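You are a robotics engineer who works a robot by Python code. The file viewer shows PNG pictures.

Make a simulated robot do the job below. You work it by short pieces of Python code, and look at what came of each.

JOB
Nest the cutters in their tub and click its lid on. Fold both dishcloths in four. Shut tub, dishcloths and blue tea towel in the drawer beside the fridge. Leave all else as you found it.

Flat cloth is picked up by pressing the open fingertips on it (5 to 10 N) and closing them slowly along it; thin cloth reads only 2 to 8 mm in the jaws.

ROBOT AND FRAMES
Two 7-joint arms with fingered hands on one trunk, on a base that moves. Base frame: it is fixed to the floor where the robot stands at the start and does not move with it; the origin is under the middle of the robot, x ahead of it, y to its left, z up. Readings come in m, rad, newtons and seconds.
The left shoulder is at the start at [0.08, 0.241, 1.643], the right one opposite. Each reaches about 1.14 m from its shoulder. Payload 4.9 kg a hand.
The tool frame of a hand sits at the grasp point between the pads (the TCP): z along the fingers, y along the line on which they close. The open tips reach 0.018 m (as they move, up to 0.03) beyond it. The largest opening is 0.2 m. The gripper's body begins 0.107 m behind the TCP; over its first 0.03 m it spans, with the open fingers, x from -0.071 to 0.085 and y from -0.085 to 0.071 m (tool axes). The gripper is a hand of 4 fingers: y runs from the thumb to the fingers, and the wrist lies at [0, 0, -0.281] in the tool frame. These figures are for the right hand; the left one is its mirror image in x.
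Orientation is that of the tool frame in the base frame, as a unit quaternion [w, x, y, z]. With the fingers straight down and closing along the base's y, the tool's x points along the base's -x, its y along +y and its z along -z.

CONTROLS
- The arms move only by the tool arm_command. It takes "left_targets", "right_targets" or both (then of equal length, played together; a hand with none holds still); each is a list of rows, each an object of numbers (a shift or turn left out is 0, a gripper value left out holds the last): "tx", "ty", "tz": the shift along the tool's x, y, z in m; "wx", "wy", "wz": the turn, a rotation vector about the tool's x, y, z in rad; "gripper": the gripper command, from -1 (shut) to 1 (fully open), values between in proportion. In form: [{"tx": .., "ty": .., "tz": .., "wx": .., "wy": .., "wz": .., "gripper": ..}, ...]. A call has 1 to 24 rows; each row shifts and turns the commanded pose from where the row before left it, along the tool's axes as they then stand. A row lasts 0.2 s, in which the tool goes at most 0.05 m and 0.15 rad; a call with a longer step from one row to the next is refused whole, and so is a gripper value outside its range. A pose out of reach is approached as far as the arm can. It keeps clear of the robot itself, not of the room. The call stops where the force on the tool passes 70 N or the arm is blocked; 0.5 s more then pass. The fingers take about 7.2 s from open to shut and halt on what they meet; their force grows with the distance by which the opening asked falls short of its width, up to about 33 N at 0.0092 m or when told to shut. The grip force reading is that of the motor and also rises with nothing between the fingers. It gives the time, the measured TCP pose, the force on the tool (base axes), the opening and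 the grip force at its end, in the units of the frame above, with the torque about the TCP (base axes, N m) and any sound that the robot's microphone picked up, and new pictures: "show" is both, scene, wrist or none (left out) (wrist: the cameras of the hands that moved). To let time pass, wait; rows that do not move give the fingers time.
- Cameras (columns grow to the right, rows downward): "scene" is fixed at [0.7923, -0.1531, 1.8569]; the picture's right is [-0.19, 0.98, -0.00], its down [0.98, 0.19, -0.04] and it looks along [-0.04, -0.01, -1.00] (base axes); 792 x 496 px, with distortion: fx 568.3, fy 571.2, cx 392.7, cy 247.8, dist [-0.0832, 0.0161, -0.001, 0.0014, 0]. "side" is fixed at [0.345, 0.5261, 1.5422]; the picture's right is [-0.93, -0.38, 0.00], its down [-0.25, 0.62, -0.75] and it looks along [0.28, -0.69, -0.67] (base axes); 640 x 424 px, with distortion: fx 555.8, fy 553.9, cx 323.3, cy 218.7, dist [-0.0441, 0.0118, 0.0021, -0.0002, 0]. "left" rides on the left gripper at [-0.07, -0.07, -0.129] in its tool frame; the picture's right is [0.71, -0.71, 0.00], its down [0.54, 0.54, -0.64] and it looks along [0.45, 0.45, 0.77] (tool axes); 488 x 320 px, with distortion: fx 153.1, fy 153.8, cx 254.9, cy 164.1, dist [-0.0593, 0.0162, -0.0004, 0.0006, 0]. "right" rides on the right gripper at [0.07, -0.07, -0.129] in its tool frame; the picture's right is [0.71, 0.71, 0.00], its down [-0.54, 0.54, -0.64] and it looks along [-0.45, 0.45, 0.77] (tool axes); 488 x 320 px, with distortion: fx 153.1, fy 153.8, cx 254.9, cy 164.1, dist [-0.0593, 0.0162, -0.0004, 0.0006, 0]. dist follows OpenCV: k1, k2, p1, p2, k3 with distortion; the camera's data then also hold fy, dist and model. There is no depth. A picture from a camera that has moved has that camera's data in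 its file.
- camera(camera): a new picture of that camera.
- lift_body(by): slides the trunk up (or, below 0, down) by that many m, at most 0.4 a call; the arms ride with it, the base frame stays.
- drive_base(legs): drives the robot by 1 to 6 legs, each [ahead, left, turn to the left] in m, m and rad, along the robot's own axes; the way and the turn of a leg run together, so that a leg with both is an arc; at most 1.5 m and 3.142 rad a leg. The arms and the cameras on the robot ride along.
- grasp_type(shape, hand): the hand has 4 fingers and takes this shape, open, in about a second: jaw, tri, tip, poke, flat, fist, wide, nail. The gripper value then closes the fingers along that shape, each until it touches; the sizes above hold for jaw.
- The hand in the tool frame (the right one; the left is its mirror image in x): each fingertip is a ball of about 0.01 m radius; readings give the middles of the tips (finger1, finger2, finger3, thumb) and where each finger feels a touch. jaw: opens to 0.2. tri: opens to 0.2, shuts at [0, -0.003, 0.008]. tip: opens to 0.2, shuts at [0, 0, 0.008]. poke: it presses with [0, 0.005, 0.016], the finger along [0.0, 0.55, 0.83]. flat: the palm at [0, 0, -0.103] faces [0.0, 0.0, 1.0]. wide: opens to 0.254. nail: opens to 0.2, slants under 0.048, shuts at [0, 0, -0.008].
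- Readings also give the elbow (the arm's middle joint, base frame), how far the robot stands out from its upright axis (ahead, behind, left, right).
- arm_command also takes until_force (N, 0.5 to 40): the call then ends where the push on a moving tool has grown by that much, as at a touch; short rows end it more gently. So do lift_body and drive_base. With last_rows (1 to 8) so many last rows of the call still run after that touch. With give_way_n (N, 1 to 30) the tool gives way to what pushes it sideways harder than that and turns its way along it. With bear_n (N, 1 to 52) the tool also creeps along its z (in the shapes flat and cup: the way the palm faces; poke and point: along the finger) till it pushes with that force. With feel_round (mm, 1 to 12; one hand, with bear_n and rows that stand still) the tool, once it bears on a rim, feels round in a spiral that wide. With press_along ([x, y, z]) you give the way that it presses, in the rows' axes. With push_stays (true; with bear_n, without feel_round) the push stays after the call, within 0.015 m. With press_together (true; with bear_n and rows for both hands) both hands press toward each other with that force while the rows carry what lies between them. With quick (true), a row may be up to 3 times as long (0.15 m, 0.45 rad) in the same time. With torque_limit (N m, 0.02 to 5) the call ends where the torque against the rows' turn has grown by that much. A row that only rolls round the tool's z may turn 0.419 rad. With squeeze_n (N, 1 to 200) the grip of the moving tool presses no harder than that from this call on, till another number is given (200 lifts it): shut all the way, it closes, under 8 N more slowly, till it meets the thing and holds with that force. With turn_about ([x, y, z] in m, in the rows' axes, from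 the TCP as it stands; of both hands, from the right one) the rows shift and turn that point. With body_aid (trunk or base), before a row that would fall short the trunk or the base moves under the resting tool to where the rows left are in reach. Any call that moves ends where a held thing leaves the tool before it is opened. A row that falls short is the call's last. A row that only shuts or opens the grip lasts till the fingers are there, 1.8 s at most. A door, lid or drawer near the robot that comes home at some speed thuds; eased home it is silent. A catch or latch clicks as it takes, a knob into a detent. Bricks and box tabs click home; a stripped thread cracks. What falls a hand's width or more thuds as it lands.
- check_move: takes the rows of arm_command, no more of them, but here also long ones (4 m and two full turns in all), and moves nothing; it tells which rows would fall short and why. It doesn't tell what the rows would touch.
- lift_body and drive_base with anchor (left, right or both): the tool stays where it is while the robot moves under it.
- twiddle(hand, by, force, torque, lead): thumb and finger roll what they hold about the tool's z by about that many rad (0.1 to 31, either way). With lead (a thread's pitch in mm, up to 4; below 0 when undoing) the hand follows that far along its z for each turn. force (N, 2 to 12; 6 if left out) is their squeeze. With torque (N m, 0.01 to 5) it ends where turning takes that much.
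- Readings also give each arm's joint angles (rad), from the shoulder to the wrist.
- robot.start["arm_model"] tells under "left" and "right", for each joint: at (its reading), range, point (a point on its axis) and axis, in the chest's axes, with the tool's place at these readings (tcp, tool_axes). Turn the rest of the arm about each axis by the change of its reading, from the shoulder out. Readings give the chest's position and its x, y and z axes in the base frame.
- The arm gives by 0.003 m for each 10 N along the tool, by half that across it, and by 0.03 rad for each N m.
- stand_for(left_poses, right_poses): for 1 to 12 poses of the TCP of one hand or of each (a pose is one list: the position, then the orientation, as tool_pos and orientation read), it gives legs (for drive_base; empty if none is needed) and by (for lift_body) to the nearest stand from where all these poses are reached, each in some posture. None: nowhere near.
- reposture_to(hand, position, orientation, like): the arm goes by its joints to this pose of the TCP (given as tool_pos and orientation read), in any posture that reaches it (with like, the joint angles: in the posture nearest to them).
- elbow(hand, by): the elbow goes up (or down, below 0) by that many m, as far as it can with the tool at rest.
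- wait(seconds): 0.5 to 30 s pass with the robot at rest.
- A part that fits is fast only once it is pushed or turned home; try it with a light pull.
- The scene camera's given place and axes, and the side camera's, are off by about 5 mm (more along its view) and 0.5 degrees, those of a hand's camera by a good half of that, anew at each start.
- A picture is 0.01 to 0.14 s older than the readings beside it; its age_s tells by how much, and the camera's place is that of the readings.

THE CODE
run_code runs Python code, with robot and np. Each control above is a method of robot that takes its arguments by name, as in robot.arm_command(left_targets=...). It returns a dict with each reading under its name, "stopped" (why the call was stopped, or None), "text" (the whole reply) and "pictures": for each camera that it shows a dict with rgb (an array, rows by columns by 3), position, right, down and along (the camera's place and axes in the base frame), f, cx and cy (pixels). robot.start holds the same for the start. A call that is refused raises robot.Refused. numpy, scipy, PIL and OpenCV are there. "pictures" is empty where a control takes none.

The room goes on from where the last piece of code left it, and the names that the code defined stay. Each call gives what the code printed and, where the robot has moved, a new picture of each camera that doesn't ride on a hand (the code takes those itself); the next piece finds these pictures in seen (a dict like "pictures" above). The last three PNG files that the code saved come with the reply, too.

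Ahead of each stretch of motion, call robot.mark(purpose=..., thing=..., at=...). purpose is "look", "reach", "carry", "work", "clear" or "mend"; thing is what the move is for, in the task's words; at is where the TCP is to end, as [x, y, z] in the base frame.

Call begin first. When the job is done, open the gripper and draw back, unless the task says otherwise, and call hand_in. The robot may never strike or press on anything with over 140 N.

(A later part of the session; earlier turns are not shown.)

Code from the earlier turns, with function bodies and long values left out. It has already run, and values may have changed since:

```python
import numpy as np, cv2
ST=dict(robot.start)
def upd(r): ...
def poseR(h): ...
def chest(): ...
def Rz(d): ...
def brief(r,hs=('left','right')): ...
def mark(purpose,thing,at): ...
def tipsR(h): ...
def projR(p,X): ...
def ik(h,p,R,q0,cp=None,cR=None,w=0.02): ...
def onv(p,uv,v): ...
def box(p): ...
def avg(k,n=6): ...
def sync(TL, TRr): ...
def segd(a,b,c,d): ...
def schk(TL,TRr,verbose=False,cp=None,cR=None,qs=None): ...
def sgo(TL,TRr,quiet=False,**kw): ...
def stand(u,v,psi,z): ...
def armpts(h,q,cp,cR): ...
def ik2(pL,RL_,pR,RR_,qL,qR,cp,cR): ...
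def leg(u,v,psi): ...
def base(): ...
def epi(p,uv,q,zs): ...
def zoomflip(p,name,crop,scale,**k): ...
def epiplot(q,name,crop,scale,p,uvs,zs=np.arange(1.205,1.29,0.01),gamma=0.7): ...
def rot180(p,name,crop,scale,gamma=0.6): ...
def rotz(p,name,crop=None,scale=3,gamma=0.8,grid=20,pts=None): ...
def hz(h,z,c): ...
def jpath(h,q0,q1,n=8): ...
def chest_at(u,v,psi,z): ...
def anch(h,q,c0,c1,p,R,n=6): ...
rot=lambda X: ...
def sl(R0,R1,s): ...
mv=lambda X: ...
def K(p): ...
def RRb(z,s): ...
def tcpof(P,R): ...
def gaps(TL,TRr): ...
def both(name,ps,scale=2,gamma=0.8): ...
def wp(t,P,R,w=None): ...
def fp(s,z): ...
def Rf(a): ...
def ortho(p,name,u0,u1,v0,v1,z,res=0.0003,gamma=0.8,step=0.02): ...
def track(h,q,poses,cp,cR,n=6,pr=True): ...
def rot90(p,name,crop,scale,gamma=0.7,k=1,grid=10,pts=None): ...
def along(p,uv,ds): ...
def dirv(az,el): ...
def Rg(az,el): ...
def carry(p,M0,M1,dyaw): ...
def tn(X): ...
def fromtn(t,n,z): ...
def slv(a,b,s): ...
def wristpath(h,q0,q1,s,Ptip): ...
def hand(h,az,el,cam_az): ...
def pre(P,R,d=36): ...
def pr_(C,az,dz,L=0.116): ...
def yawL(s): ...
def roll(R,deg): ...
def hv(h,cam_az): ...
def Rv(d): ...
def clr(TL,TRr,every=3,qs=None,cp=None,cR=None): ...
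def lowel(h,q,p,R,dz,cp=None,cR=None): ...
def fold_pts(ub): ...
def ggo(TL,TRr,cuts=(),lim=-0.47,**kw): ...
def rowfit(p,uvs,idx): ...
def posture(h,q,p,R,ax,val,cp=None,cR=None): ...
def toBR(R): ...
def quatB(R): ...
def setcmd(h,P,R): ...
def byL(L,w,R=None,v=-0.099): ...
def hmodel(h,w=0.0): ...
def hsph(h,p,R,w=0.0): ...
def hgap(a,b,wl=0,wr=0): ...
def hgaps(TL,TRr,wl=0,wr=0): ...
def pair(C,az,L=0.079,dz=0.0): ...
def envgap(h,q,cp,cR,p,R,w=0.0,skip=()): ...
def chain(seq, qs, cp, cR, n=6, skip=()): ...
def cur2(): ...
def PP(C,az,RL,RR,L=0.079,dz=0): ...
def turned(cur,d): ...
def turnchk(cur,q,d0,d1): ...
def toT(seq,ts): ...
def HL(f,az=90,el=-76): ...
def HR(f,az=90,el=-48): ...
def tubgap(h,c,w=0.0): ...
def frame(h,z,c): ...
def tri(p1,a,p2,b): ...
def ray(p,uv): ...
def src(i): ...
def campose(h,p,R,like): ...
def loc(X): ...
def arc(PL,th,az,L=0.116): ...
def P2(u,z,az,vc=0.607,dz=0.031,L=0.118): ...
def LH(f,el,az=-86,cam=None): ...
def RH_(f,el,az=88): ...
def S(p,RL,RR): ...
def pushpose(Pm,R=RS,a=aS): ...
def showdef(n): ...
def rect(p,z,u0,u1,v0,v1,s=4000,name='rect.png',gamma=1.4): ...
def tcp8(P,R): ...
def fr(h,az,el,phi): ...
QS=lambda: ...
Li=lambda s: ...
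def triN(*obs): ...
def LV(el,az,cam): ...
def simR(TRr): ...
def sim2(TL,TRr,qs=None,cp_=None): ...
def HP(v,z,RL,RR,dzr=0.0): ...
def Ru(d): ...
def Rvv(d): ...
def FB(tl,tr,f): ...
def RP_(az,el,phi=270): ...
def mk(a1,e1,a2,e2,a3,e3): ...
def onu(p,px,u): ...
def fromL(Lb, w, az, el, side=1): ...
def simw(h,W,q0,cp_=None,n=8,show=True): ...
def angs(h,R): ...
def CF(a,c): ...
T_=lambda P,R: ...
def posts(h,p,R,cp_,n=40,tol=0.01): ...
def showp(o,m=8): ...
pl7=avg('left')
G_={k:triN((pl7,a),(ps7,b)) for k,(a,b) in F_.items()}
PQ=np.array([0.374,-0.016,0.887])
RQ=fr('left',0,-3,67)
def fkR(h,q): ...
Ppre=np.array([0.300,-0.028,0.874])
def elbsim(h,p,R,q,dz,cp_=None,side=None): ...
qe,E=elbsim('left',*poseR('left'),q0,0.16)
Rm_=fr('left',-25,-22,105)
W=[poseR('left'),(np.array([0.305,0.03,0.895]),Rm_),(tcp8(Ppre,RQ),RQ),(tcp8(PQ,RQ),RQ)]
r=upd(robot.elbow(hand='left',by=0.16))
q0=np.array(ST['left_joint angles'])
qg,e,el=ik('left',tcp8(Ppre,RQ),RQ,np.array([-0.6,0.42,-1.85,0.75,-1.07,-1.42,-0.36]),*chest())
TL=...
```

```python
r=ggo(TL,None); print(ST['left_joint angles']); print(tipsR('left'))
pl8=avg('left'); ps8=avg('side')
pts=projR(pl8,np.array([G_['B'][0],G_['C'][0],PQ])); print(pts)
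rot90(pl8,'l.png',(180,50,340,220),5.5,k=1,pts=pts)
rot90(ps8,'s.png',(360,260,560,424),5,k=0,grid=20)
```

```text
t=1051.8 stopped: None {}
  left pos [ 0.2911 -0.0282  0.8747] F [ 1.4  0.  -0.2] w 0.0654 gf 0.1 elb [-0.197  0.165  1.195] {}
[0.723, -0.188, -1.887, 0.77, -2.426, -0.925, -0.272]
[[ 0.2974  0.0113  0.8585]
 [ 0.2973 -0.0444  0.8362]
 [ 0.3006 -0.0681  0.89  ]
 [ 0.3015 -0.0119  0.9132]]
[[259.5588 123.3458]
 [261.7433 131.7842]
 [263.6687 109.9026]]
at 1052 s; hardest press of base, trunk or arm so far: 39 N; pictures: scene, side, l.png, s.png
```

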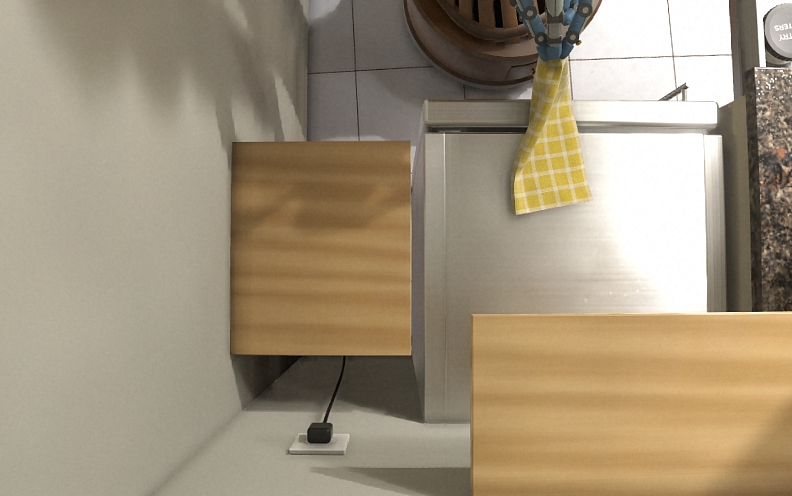

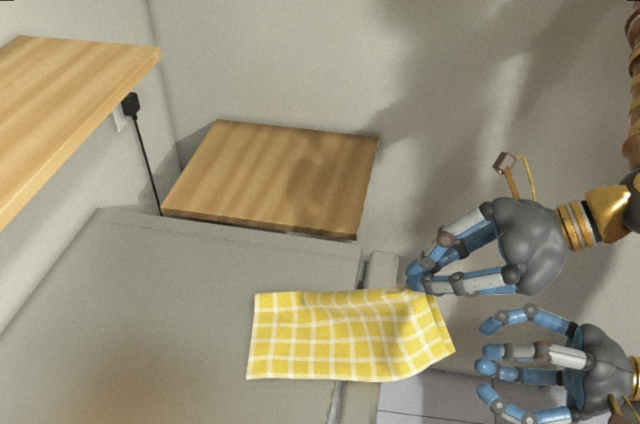

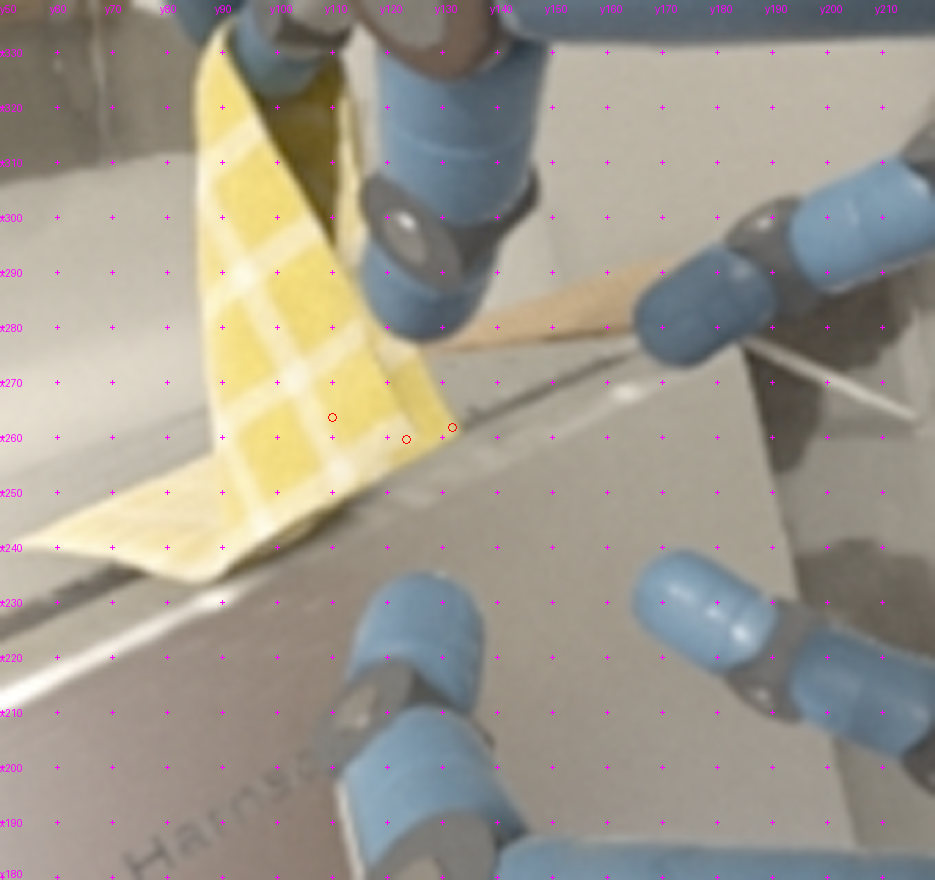

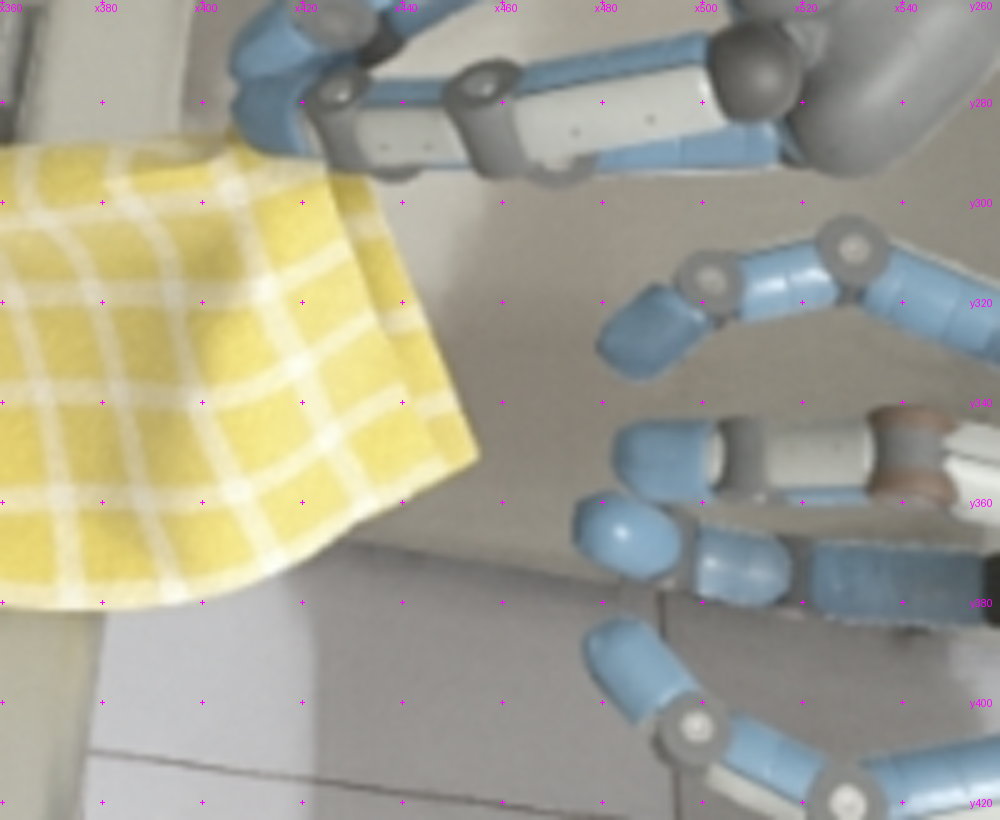

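```python
print(triN((pl7,(230.5,147)),(ps8,(455.3,351)),(pl8,(261,133))), triN((pl7,(236.5,142.5)),(ps8,(449,354)),(pl8,(257.7,125.7))))
PQ=np.array([0.3725,-0.0175,0.887])
TL=[(4,tcp8((0.338,-0.029,0.881),RQ),RQ,None),(9,tcp8(PQ,RQ),RQ,None)]
mark('reach','yellow dishcloth',TL[-1][1])
schk(TL,None)
r=ggo(TL,None); print(ST['left_joint angles']); print(tipsR('left'))
pl9=avg('left'); ps9=avg('side')
pts=projR(pl9,np.array([G_['B'][0],G_['C'][0],PQ])); print(pts)
rot90(pl9,'l.png',(200,90,320,210),7.5,k=1,pts=pts)
rot90(ps9,'s.png',(380,280,520,424),6.5,k=0,grid=20)
```

```text
(array([ 0.3427, -0.0321,  0.8782]), [0.001, 0.0009, 0.0007]) (array([ 0.3528, -0.0254,  0.8767]), [0.0029, 0.0027, 0.0016])
left 9 max step 0.013 0.002
['every row is in reach']
t=1053.9 stopped: None {}
  left pos [ 0.3641 -0.0175  0.8879] F [0.4 0.2 0.4] w 0.0654 gf 0.1 elb [-0.154  0.142  1.205] {}
[1.133, -0.262, -2.079, 0.696, -2.672, -0.834, -0.168]
[[ 0.3706  0.0219  0.8717]
 [ 0.3705 -0.0338  0.8495]
 [ 0.3733 -0.0574  0.9033]
 [ 0.3742 -0.0012  0.9265]]
[[249.5277 169.3041]
 [252.2153 181.2105]
 [255.6269 151.4314]]
at 1054 s; hardest press of base, trunk or arm so far: 39 N; pictures: scene, side, l.png, s.png
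```

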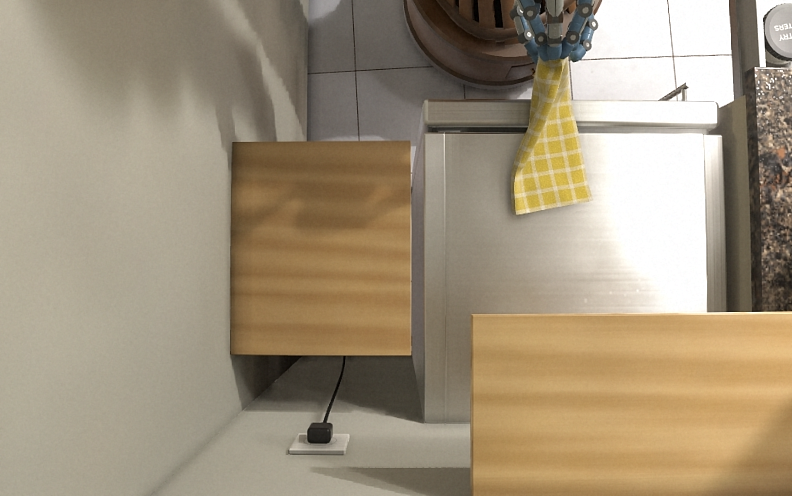

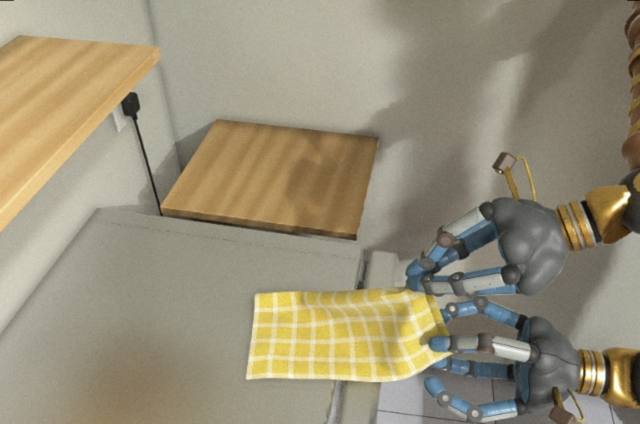

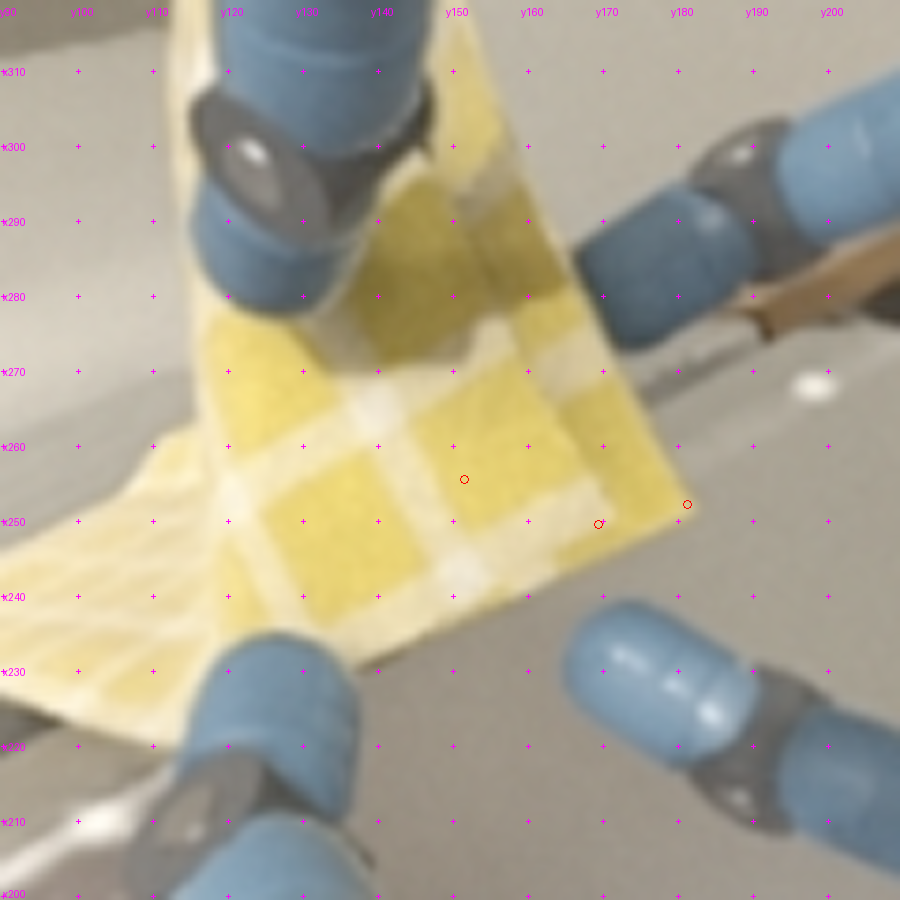

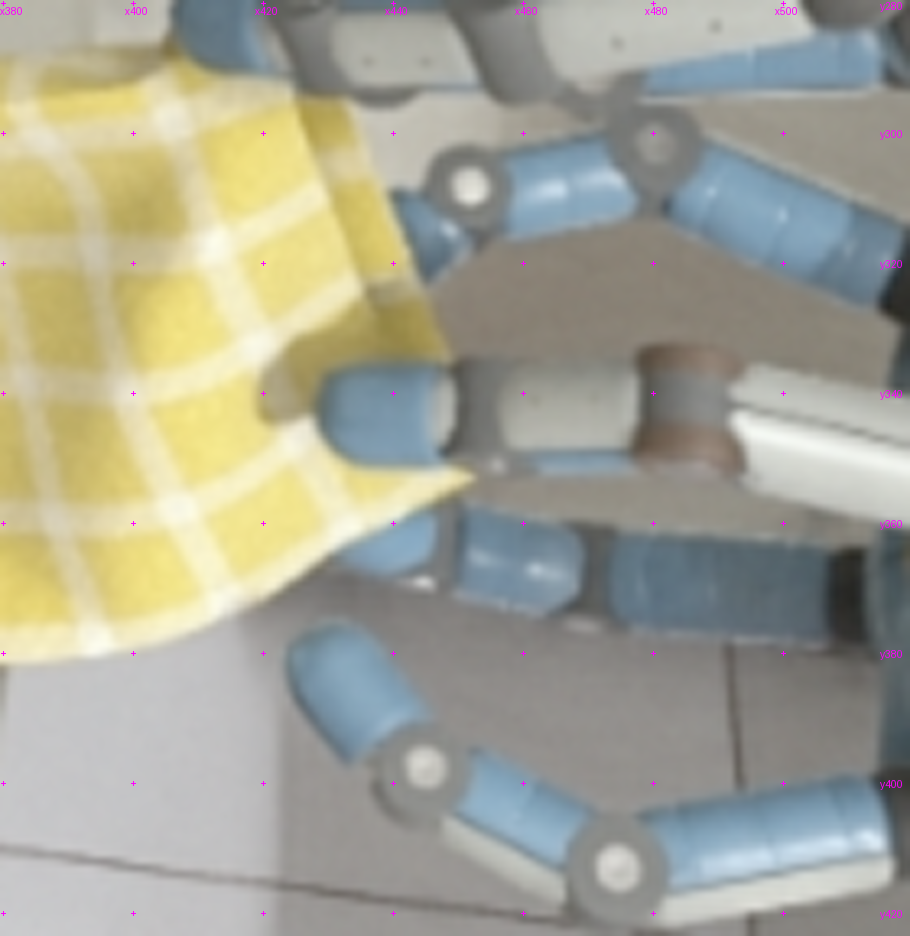

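```python
mark('work','yellow dishcloth',poseR('left')[0])
TL=[(8,tcp8(PQ+np.array([0.0,-0.001,0.002]),RQ),RQ,0.014)]
r=ggo(TL,None)
r=upd(robot.arm_command(left_targets=[dict(gripper=-1)],squeeze_n=22)); brief(r,['left'])
print(tipsR('left'))
pl10=avg('left'); ps10=avg('side')
rot90(pl10,'l.png',(200,90,320,210),7.5,k=1)
rot90(ps10,'s.png',(380,280,520,424),6.5,k=0,grid=20)
```

```text
t=1057.0 stopped: None {}
  left pos [ 0.3633 -0.018   0.8892] F [ 1.3 -0.7  1.5] w 0.0165 gf 9.9 elb [-0.156  0.143  1.204] {}
t=1057.7 stopped: None {}
  left pos [ 0.3633 -0.018   0.8892] F [ 1.4 -0.7  1.6] w 0.015 gf 22.1 elb [-0.156  0.143  1.204] {}
[[ 0.3667 -0.0068  0.8875]
 [ 0.3667 -0.0246  0.8797]
 [ 0.3685 -0.029   0.8924]
 [ 0.3701 -0.0135  0.8997]]
at 1058 s; hardest press of base, trunk or arm so far: 39 N; pictures: scene, side, l.png, s.png
```

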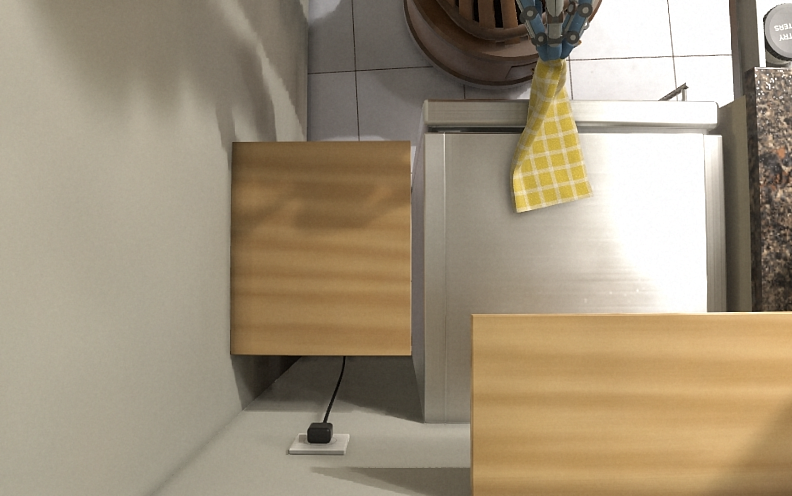

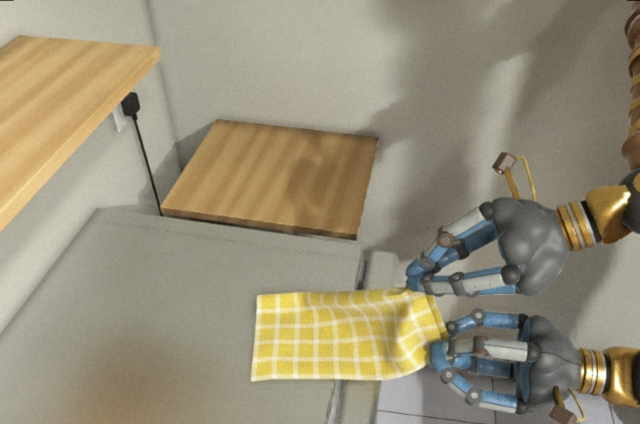

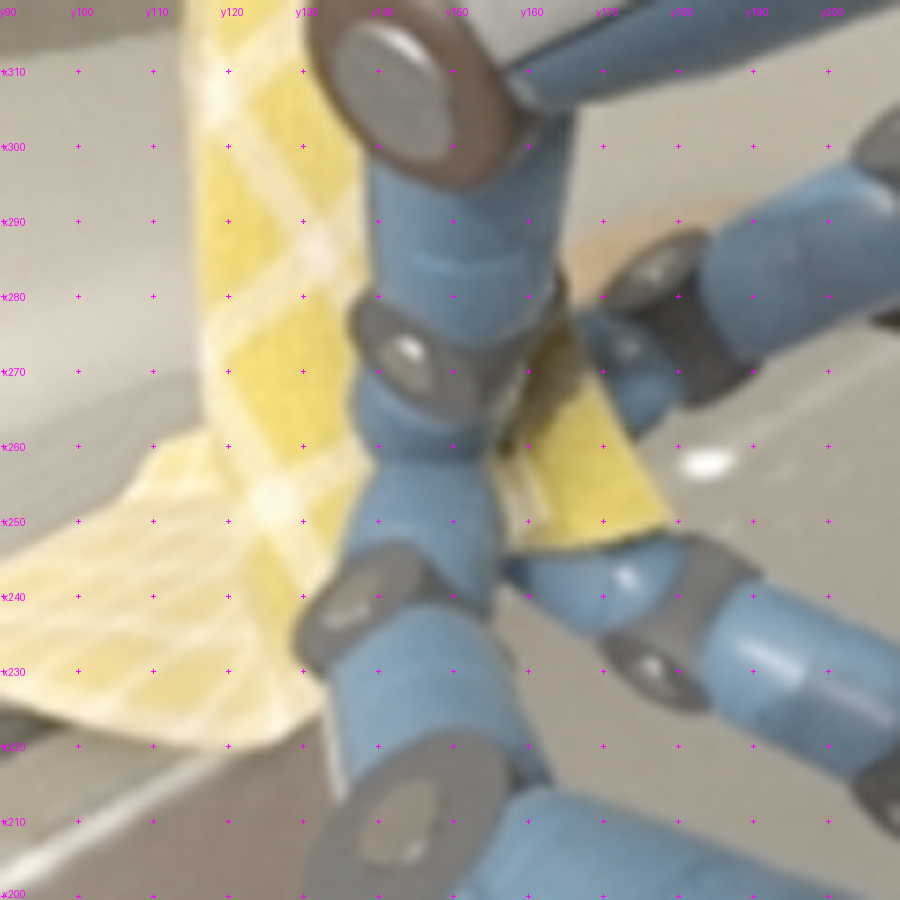

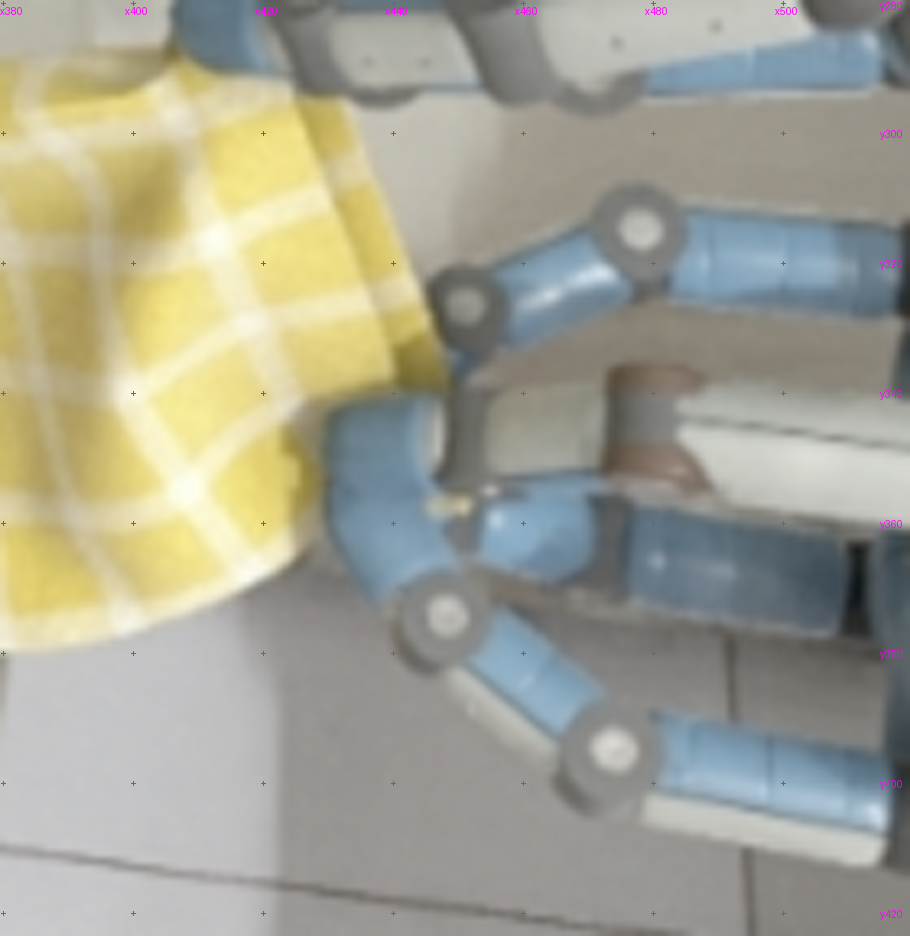

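```python
def YL(f,el=-62,phi=90,yaw=0): return Rz(yaw)@Rv(f)@fr('left',-90,el,phi)
def YR(f,el=-78,phi=145,yaw=0): return Rz(yaw)@Rv(f)@fr('right',90,el,phi)
print(np.round(Rz(90)@np.array([1,0,0]),2))
def tipc(h):
    p,R=poseR(h); return R.T@(tipsR(h).mean(0)-p)
print(tipc('left').round(4),tipc('right').round(4))
DL,DRr=tipc('left')[2],tipc('right')[2]
def tl(P,R): return (np.array(P,float)-DL*R[:,2],R)
def tr_(P,R): return (np.array(P,float)-DRr*R[:,2],R)
def mk(rows):
    # rows: (t, right tips, unit dir right->left, spacing, RL, RR)
    TL=[];TR=[]
    for t,PR,d,L,RL_,RR_ in rows:
        d=np.array(d,float); d/=np.linalg.norm(d); PL=np.array(PR)+L*d
        TL.append((t,*tl(PL,RL_),None)); TR.append((t,*tr_(PR,RR_),None))
    return TL,TR
def rep(TL,TR,step=3,cp_=None,qs=None):
    o=sync(TL,TR); out,em,dq,fd=sim2(TL,TR,qs,cp_); hg=hgaps(TL,TR)
    sp=[np.linalg.norm(a[0]+DL*a[1][:,2]-b[0]-DRr*b[1][:,2]) for a,b in zip(o['left'][1],o['right'][1])]
    for i,(q,EL,ER,d) in enumerate(out):
        if i%step==step-1 or i==len(out)-1: print(i+1,q['left'].round(1),EL.round(2),'|',q['right'].round(1),ER.round(2),'arm %.2f hg %.3f sp %.3f'%(d,hg[i],sp[i]))
    print('err %.3f dq %.2f armmin %.2f hgmin %.3f sp %.3f..%.3f elbow v min %.3f'%(em,dq,fd,min(hg),min(sp),max(sp),min(x[2][1] for x in out)))
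    return out
RL0=poseR('left')[1]; RR0=poseR('right')[1]
print(angs('left',YL(70)),angs('right',YR(70)))
rowsW=[(7,(0.42,-0.035,1.02),(-0.22,0.72,-0.65),0.115,sl(RL0,YL(72),0.45),sl(RR0,YR(68),0.45)),
(15,(0.43,0.0,1.06),(0,1,-0.08),0.113,YL(72),YR(68)),
(22,(0.43,0.07,1.15),(0,1,0),0.113,YL(68),YR(68)),
(32,(0.30,0.28,1.17),(0,1,0),0.113,YL(50),YR(50)),
(46,(0.14,0.548,1.18),(0,1,0),0.113,YL(20),YR(20))]
TL,TRr=mk(rowsW); out=rep(TL,TRr)
```

```text
[0. 1. 0.]
[ 0.0008 -0.0006  0.0047] [-0.0006  0.0001  0.012 ]
(np.float64(-29.5), np.float64(-17.6), np.float64(9.7)) (np.float64(12.7), np.float64(-19.5), np.float64(230.7))
3 [ 1.  -0.2 -2.   0.9 -2.6 -0.7 -0.3] [-0.17  0.18  1.19] | [-1.  -0.9  0.2  2.1 -1.  -1.1 -1. ] [ 0.09 -0.46  1.33] arm 0.25 hg 0.037 sp 0.117
6 [ 0.9  0.1 -2.1  1.1 -2.3 -0.5 -0.7] [-0.18  0.28  1.18] | [-0.9 -0.9  0.2  2.1 -1.  -1.  -0.7] [ 0.07 -0.45  1.32] arm 0.27 hg 0.039 sp 0.115
9 [ 1.   0.2 -2.2  1.3 -2.3 -0.3 -0.9] [-0.19  0.34  1.19] | [-0.9 -0.9  0.2  2.1 -1.  -1.  -0.5] [ 0.04 -0.45  1.32] arm 0.28 hg 0.038 sp 0.113
12 [ 1.   0.3 -2.1  1.5 -2.4 -0.  -1. ] [-0.18  0.38  1.2 ] | [-0.8 -0.9  0.2  2.1 -1.1 -0.9 -0.2] [ 0.02 -0.43  1.31] arm 0.28 hg 0.037 sp 0.109
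15 [ 1.   0.4 -2.   1.6 -2.4  0.2 -1. ] [-0.18  0.41  1.21] | [-0.7 -0.8  0.2  2.2 -1.1 -0.9 -0.1] [ 0.01 -0.42  1.3 ] arm 0.29 hg 0.045 sp 0.113
18 [ 1.1  0.4 -2.   1.8 -2.5  0.3 -1. ] [-0.2   0.42  1.21] | [-0.8 -0.8  0.2  2.3 -1.  -1.  -0.2] [ 0.01 -0.41  1.29] arm 0.29 hg 0.046 sp 0.116
21 [ 1.1  0.4 -2.   1.9 -2.4  0.5 -0.9] [-0.2   0.44  1.22] | [-0.8 -0.7  0.2  2.3 -1.  -1.1 -0.4] [ 0.02 -0.39  1.27] arm 0.29 hg 0.043 sp 0.113
24 [ 1.1  0.5 -1.9  1.9 -2.3  0.5 -0.9] [-0.2   0.48  1.24] | [-0.8 -0.6  0.2  2.3 -0.9 -1.2 -0.5] [ 0.03 -0.35  1.25] arm 0.29 hg 0.043 sp 0.113
27 [ 1.2  0.7 -2.   2.  -2.2  0.6 -0.9] [-0.24  0.53  1.27] | [-0.8 -0.5  0.1  2.3 -0.9 -1.3 -0.6] [ 0.04 -0.29  1.21] arm 0.29 hg 0.043 sp 0.113
30 [ 1.3  0.8 -2.   2.1 -2.   0.7 -0.9] [-0.28  0.58  1.32] | [-0.8 -0.3 -0.   2.3 -0.9 -1.6 -0.6] [ 0.05 -0.21  1.19] arm 0.29 hg 0.043 sp 0.113
33 [ 1.3  0.9 -1.9  2.1 -1.8  0.8 -1. ] [-0.31  0.61  1.36] | [-0.9 -0.1 -0.1  2.2 -0.8 -1.7 -0.6] [ 0.06 -0.13  1.18] arm 0.29 hg 0.043 sp 0.113
36 [ 1.4  1.1 -1.9  2.  -1.6  0.9 -1.1] [-0.33  0.63  1.4 ] | [-0.9  0.1 -0.1  2.1 -0.7 -1.8 -0.6] [ 0.07 -0.05  1.19] arm 0.29 hg 0.043 sp 0.113
39 [ 1.4  1.1 -1.8  1.9 -1.5  1.  -1.1] [-0.34  0.65  1.44] | [-0.9  0.3 -0.1  1.9 -0.6 -1.9 -0.5] [0.07 0.03 1.21] arm 0.29 hg 0.043 sp 0.113
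42 [ 1.4  1.2 -1.8  1.8 -1.4  1.2 -1.2] [-0.34  0.67  1.47] | [-1.   0.4 -0.   1.8 -0.4 -1.9 -0.4] [0.06 0.09 1.24] arm 0.29 hg 0.043 sp 0.113
45 [ 1.3  1.3 -1.8  1.7 -1.3  1.2 -1.2] [-0.34  0.67  1.49] | [-1.   0.5 -0.   1.7 -0.4 -1.9 -0.3] [0.06 0.12 1.26] arm 0.29 hg 0.043 sp 0.113
46 [ 1.3  1.3 -1.8  1.7 -1.3  1.2 -1.2] [-0.34  0.67  1.49] | [-1.   0.5 -0.   1.7 -0.4 -1.9 -0.3] [0.06 0.12 1.26] arm 0.29 hg 0.043 sp 0.113
err 0.000 dq 0.13 armmin 0.24 hgmin 0.036 sp 0.109..0.120 elbow v min -0.455
at 1058 s; hardest press of base, trunk or arm so far: 39 N; pictures: none, as the robot has not moved
```

```python
def YL(f,el=-67,phi=90,yaw=0): return Rz(yaw)@Rv(f)@fr('left',-90,el,phi)
def YR(f,el=-80,phi=145,yaw=0): return Rz(yaw)@Rv(f)@fr('right',90,el,phi)
rowsW=[(4,(0.417,-0.043,1.005),(-0.33,0.52,-0.79),0.116,sl(RL0,YL(68),0.2),sl(RR0,YR(64),0.2)),
(8,(0.422,-0.03,1.022),(-0.2,0.80,-0.56),0.115,sl(RL0,YL(68),0.5),sl(RR0,YR(64),0.5)),
(12,(0.432,-0.015,1.045),(-0.07,0.96,-0.26),0.114,sl(RL0,YL(68),0.8),sl(RR0,YR(64),0.8)),
(17,(0.44,0.005,1.09),(0,1,-0.03),0.114,YL(68),YR(64)),
(24,(0.44,0.06,1.165),(0,1,0),0.114,YL(62),YR(62))]
TL,TRr=mk(rowsW); out=rep(TL,TRr); schk(TL,TRr)
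```

```text
3 [ 0.9 -0.1 -2.   0.9 -2.5 -0.7 -0.4] [-0.18  0.19  1.19] | [-1.  -0.9  0.2  2.1 -0.9 -1.1 -1. ] [ 0.09 -0.45  1.32] arm 0.25 hg 0.038 sp 0.117
6 [ 0.9  0.1 -2.2  1.2 -2.1 -0.6 -0.8] [-0.18  0.29  1.19] | [-0.9 -0.9  0.2  2.1 -1.  -1.1 -0.8] [ 0.07 -0.45  1.32] arm 0.26 hg 0.039 sp 0.115
9 [ 1.1  0.2 -2.3  1.4 -1.9 -0.3 -1.2] [-0.19  0.34  1.19] | [-0.9 -0.9  0.2  2.1 -1.  -1.  -0.6] [ 0.04 -0.44  1.31] arm 0.26 hg 0.041 sp 0.115
12 [ 0.7  0.5 -2.1  1.6 -1.1 -0.3 -2. ] [-0.15  0.43  1.22] | [-0.8 -0.8  0.3  2.2 -1.  -1.  -0.4] [ 0.02 -0.43  1.3 ] arm 0.26 hg 0.041 sp 0.114
15 [ 0.5  0.7 -2.1  1.7 -0.7 -0.5 -2.2] [-0.07  0.51  1.29] | [-0.7 -0.8  0.3  2.2 -0.9 -1.  -0.3] [ 0.01 -0.42  1.3 ] arm 0.27 hg 0.041 sp 0.114
18 [ 0.5  0.9 -2.1  1.8 -0.5 -0.6 -2.3] [-0.03  0.55  1.34] | [-0.7 -0.8  0.3  2.3 -0.9 -1.  -0.3] [ 0.01 -0.41  1.29] arm 0.27 hg 0.040 sp 0.115
21 [ 0.5  1.1 -2.1  1.9 -0.4 -0.6 -2.3] [-0.02  0.59  1.4 ] | [-0.8 -0.7  0.3  2.4 -0.8 -1.1 -0.5] [ 0.02 -0.39  1.27] arm 0.26 hg 0.038 sp 0.115
24 [ 0.5  1.2 -2.1  2.  -0.3 -0.6 -2.3] [-0.01  0.61  1.43] | [-0.8 -0.7  0.3  2.4 -0.8 -1.2 -0.5] [ 0.03 -0.37  1.26] arm 0.26 hg 0.037 sp 0.114
err 0.001 dq 0.51 armmin 0.24 hgmin 0.037 sp 0.114..0.119 elbow v min -0.454
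left 24 max step 0.019 0.099
right 24 max step 0.018 0.098
min hand gap 0.145
['every row is in reach']
at 1058 s; hardest press of base, trunk or arm so far: 39 N; pictures: scene, side
```

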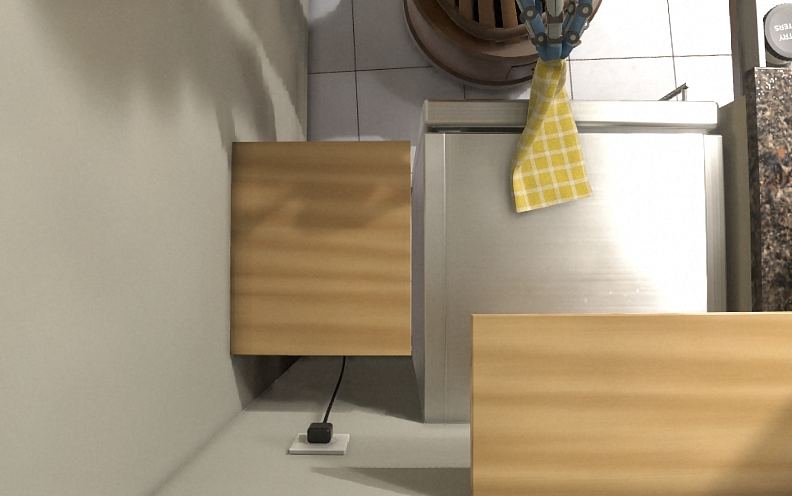

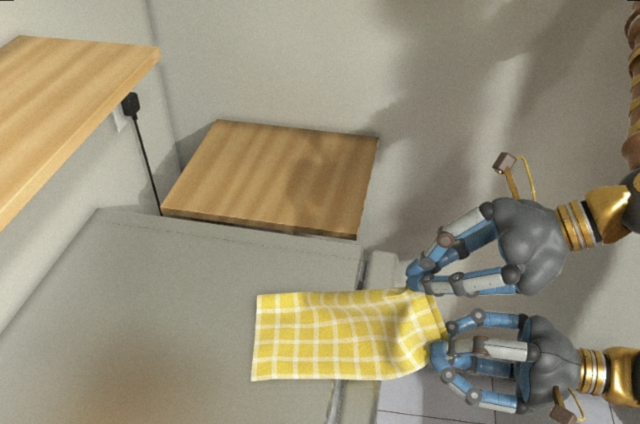

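```python
for eL,fL in ((-62,72),(-60,74),(-58,76)):
    RA=YL(fL,eL)
    rowsW=[(4,(0.417,-0.043,1.005),(-0.33,0.52,-0.79),0.116,sl(RL0,RA,0.2),sl(RR0,YR(64),0.2)),
    (8,(0.422,-0.03,1.022),(-0.2,0.80,-0.56),0.115,sl(RL0,RA,0.5),sl(RR0,YR(64),0.5)),
    (12,(0.432,-0.015,1.045),(-0.07,0.96,-0.26),0.114,sl(RL0,RA,0.8),sl(RR0,YR(64),0.8)),
    (17,(0.44,0.005,1.09),(0,1,-0.03),0.114,RA,YR(64)),
    (24,(0.44,0.06,1.165),(0,1,0),0.114,YL(66,-63),YR(62))]
    TL,TRr=mk(rowsW); print(eL,fL); out=rep(TL,TRr)
```

```text
-62 72
3 [ 1.  -0.1 -2.   0.9 -2.6 -0.7 -0.3] [-0.18  0.19  1.19] | [-1.  -0.9  0.2  2.1 -0.9 -1.1 -1. ] [ 0.09 -0.45  1.32] arm 0.26 hg 0.039 sp 0.117
6 [ 0.9  0.1 -2.1  1.1 -2.3 -0.6 -0.6] [-0.18  0.28  1.18] | [-0.9 -0.9  0.2  2.1 -1.  -1.1 -0.8] [ 0.07 -0.45  1.32] arm 0.26 hg 0.040 sp 0.115
9 [ 1.   0.2 -2.2  1.3 -2.2 -0.3 -0.9] [-0.19  0.34  1.19] | [-0.9 -0.9  0.2  2.1 -1.  -1.  -0.6] [ 0.04 -0.44  1.31] arm 0.27 hg 0.043 sp 0.115
12 [ 1.   0.3 -2.1  1.5 -2.3 -0.  -1. ] [-0.19  0.37  1.2 ] | [-0.8 -0.8  0.3  2.2 -1.  -1.  -0.4] [ 0.02 -0.43  1.3 ] arm 0.28 hg 0.044 sp 0.114
15 [ 1.   0.3 -2.   1.6 -2.4  0.2 -1.1] [-0.19  0.39  1.2 ] | [-0.7 -0.8  0.3  2.2 -0.9 -1.  -0.3] [ 0.01 -0.42  1.3 ] arm 0.28 hg 0.043 sp 0.114
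18 [ 1.   0.3 -2.   1.8 -2.4  0.4 -1.1] [-0.19  0.4   1.2 ] | [-0.7 -0.8  0.3  2.3 -0.9 -1.  -0.3] [ 0.01 -0.41  1.29] arm 0.28 hg 0.045 sp 0.115
21 [ 1.1  0.3 -1.9  1.9 -2.5  0.6 -1. ] [-0.19  0.4   1.2 ] | [-0.8 -0.7  0.3  2.4 -0.8 -1.1 -0.5] [ 0.02 -0.39  1.27] arm 0.28 hg 0.044 sp 0.115
24 [ 1.1  0.3 -1.9  1.9 -2.5  0.7 -1. ] [-0.19  0.4   1.21] | [-0.8 -0.7  0.3  2.4 -0.8 -1.2 -0.5] [ 0.03 -0.37  1.26] arm 0.28 hg 0.043 sp 0.114
err 0.000 dq 0.11 armmin 0.24 hgmin 0.039 sp 0.114..0.119 elbow v min -0.454
-60 74
3 [ 1.  -0.1 -2.   0.9 -2.6 -0.7 -0.3] [-0.18  0.19  1.19] | [-1.  -0.9  0.2  2.1 -0.9 -1.1 -1. ] [ 0.09 -0.45  1.32] arm 0.26 hg 0.039 sp 0.117
6 [ 0.9  0.1 -2.1  1.1 -2.4 -0.6 -0.6] [-0.18  0.28  1.18] | [-0.9 -0.9  0.2  2.1 -1.  -1.1 -0.8] [ 0.07 -0.45  1.32] arm 0.27 hg 0.041 sp 0.115
9 [ 1.   0.2 -2.2  1.3 -2.4 -0.4 -0.8] [-0.18  0.34  1.19] | [-0.9 -0.9  0.2  2.1 -1.  -1.  -0.6] [ 0.04 -0.44  1.31] arm 0.28 hg 0.043 sp 0.115
12 [ 0.9  0.3 -2.1  1.5 -2.4 -0.1 -0.9] [-0.18  0.39  1.2 ] | [-0.8 -0.8  0.3  2.2 -1.  -1.  -0.4] [ 0.02 -0.43  1.3 ] arm 0.29 hg 0.044 sp 0.114
15 [ 0.9  0.4 -2.   1.6 -2.5  0.1 -0.9] [-0.16  0.43  1.22] | [-0.7 -0.8  0.3  2.2 -0.9 -1.  -0.3] [ 0.01 -0.42  1.3 ] arm 0.29 hg 0.044 sp 0.114
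18 [ 0.9  0.4 -2.   1.7 -2.5  0.2 -0.9] [-0.17  0.44  1.22] | [-0.7 -0.8  0.3  2.3 -0.9 -1.  -0.3] [ 0.01 -0.41  1.29] arm 0.29 hg 0.046 sp 0.115
21 [ 1.   0.4 -1.9  1.9 -2.5  0.5 -0.8] [-0.18  0.45  1.22] | [-0.8 -0.7  0.3  2.4 -0.8 -1.1 -0.5] [ 0.02 -0.39  1.27] arm 0.28 hg 0.045 sp 0.115
24 [ 1.   0.4 -1.9  1.9 -2.5  0.6 -0.8] [-0.18  0.45  1.22] | [-0.8 -0.7  0.3  2.4 -0.8 -1.2 -0.5] [ 0.03 -0.37  1.26] arm 0.28 hg 0.043 sp 0.114
err 0.000 dq 0.09 armmin 0.24 hgmin 0.039 sp 0.114..0.119 elbow v min -0.454
-58 76
3 [ 1.  -0.1 -2.1  0.9 -2.6 -0.7 -0.3] [-0.17  0.19  1.19] | [-1.  -0.9  0.2  2.1 -0.9 -1.1 -1. ] [ 0.09 -0.45  1.32] arm 0.26 hg 0.039 sp 0.117
6 [ 0.9  0.1 -2.1  1.1 -2.4 -0.6 -0.5] [-0.18  0.27  1.18] | [-0.9 -0.9  0.2  2.1 -1.  -1.1 -0.8] [ 0.07 -0.45  1.32] arm 0.27 hg 0.042 sp 0.115
9 [ 0.9  0.2 -2.2  1.3 -2.5 -0.4 -0.7] [-0.18  0.34  1.19] | [-0.9 -0.9  0.2  2.1 -1.  -1.  -0.6] [ 0.04 -0.44  1.31] arm 0.28 hg 0.044 sp 0.115
12 [ 0.9  0.4 -2.1  1.4 -2.5 -0.2 -0.7] [-0.17  0.4   1.21] | [-0.8 -0.8  0.3  2.2 -1.  -1.  -0.4] [ 0.02 -0.43  1.3 ] arm 0.29 hg 0.045 sp 0.114
15 [ 0.8  0.5 -2.   1.6 -2.6 -0.  -0.7] [-0.15  0.45  1.23] | [-0.7 -0.8  0.3  2.2 -0.9 -1.  -0.3] [ 0.01 -0.42  1.3 ] arm 0.30 hg 0.045 sp 0.114
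18 [ 0.8  0.5 -2.   1.7 -2.6  0.1 -0.7] [-0.15  0.47  1.24] | [-0.7 -0.8  0.3  2.3 -0.9 -1.  -0.3] [ 0.01 -0.41  1.29] arm 0.29 hg 0.047 sp 0.115
21 [ 0.9  0.5 -1.9  1.9 -2.6  0.4 -0.7] [-0.17  0.48  1.24] | [-0.8 -0.7  0.3  2.4 -0.8 -1.1 -0.5] [ 0.02 -0.39  1.27] arm 0.28 hg 0.046 sp 0.115
24 [ 0.9  0.5 -1.9  1.9 -2.6  0.5 -0.6] [-0.17  0.48  1.24] | [-0.8 -0.7  0.3  2.4 -0.8 -1.2 -0.5] [ 0.03 -0.37  1.26] arm 0.28 hg 0.043 sp 0.114
err 0.000 dq 0.09 armmin 0.24 hgmin 0.039 sp 0.114..0.119 elbow v min -0.454
at 1058 s; hardest press of base, trunk or arm so far: 39 N; pictures: none, as the robot has not moved
```

```python
RA=YL(74,-60)
rowsW=[(4,(0.417,-0.043,1.005),(-0.33,0.52,-0.79),0.116,sl(RL0,RA,0.2),sl(RR0,YR(64),0.2)),
(8,(0.422,-0.03,1.022),(-0.2,0.80,-0.56),0.115,sl(RL0,RA,0.5),sl(RR0,YR(64),0.5)),
(12,(0.432,-0.015,1.045),(-0.07,0.96,-0.26),0.114,sl(RL0,RA,0.8),sl(RR0,YR(64),0.8)),
(17,(0.44,0.005,1.09),(0,1,-0.03),0.114,RA,YR(64)),
(24,(0.44,0.06,1.165),(0,1,0),0.114,YL(66,-63),YR(62))]
TL,TRr=mk(rowsW); schk(TL,TRr)
mark('carry','yellow dishcloth',TL[-1][1])
r=ggo(TL,TRr,lim=-0.49); print(ST['left_joint angles'],ST['right_joint angles'])
pl11=avg('left'); pr11=avg('right'); ps11=avg('side')
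rot90(pl11,'l.png',(140,0,400,260),3.6,k=0,grid=20)
rot90(pr11,'r.png',(160,20,440,290),3.4,k=3,grid=20)
```

```text
left 24 max step 0.019 0.101
right 24 max step 0.018 0.098
min hand gap 0.147
['every row is in reach']
t=1063.2 stopped: None {}
  left pos [0.4376 0.1755 1.1662] F [ 0.8 -0.5  0. ] w 0.015 gf 22.2 elb [-0.189  0.404  1.204] {}
  right pos [0.4294 0.0583 1.1708] F [-1.6  0.2 -0.9] w 0.0 gf 21.7 elb [ 0.032 -0.376  1.261] {}
[1.065, 0.326, -1.864, 1.937, -2.468, 0.672, -0.949] [-0.775, -0.688, 0.272, 2.438, -0.775, -1.194, -0.541]
at 1064 s; hardest press of base, trunk or arm so far: 39 N; pictures: scene, side, l.png, r.png
```

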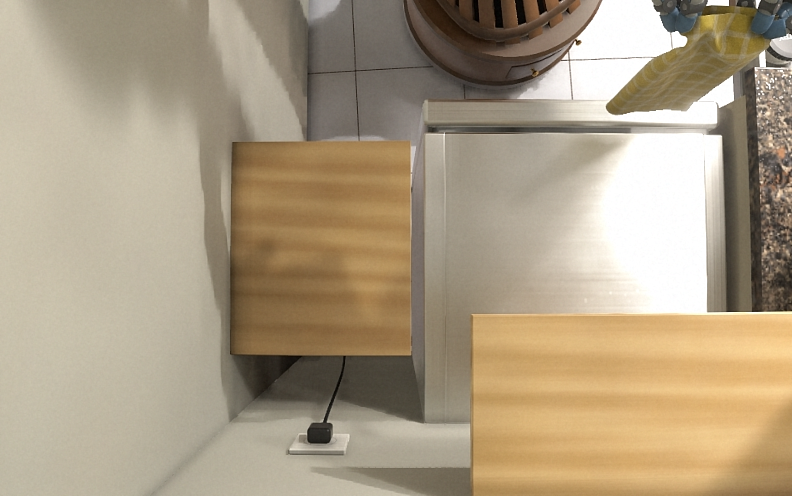

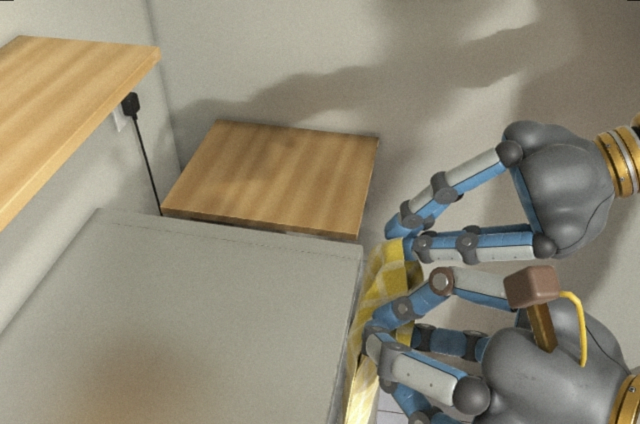

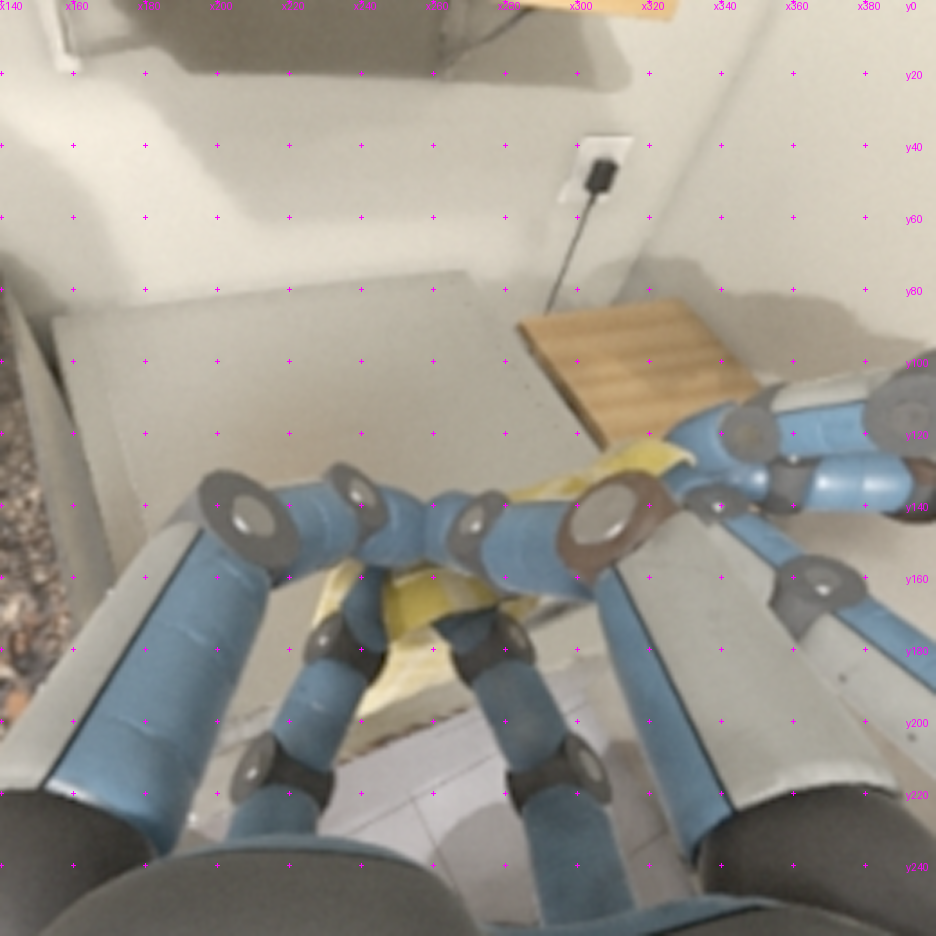

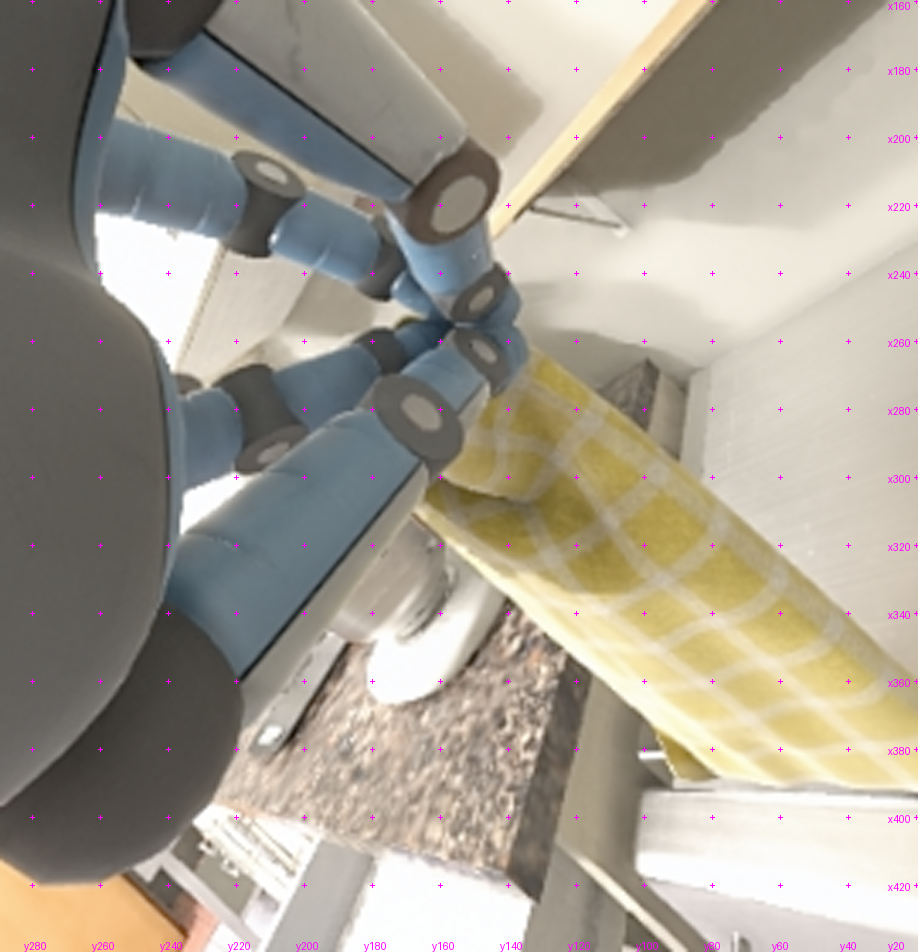

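```python
pc11=avg('scene')
rot90(pr11,'r.png',(240,0,430,200),5,k=3,grid=20)
rot90(pc11,'c.png',(590,0,792,130),5,k=2,grid=20)
rot90(ps11,'s.png',(320,210,480,424),4.6,k=0,grid=20)
print(tipsR('left').mean(0),tipsR('right').mean(0))
```

```text
[0.4409 0.1729 1.1646] [0.4398 0.0618 1.1662]
at 1064 s; hardest press of base, trunk or arm so far: 39 N; pictures: r.png, c.png, s.png
```

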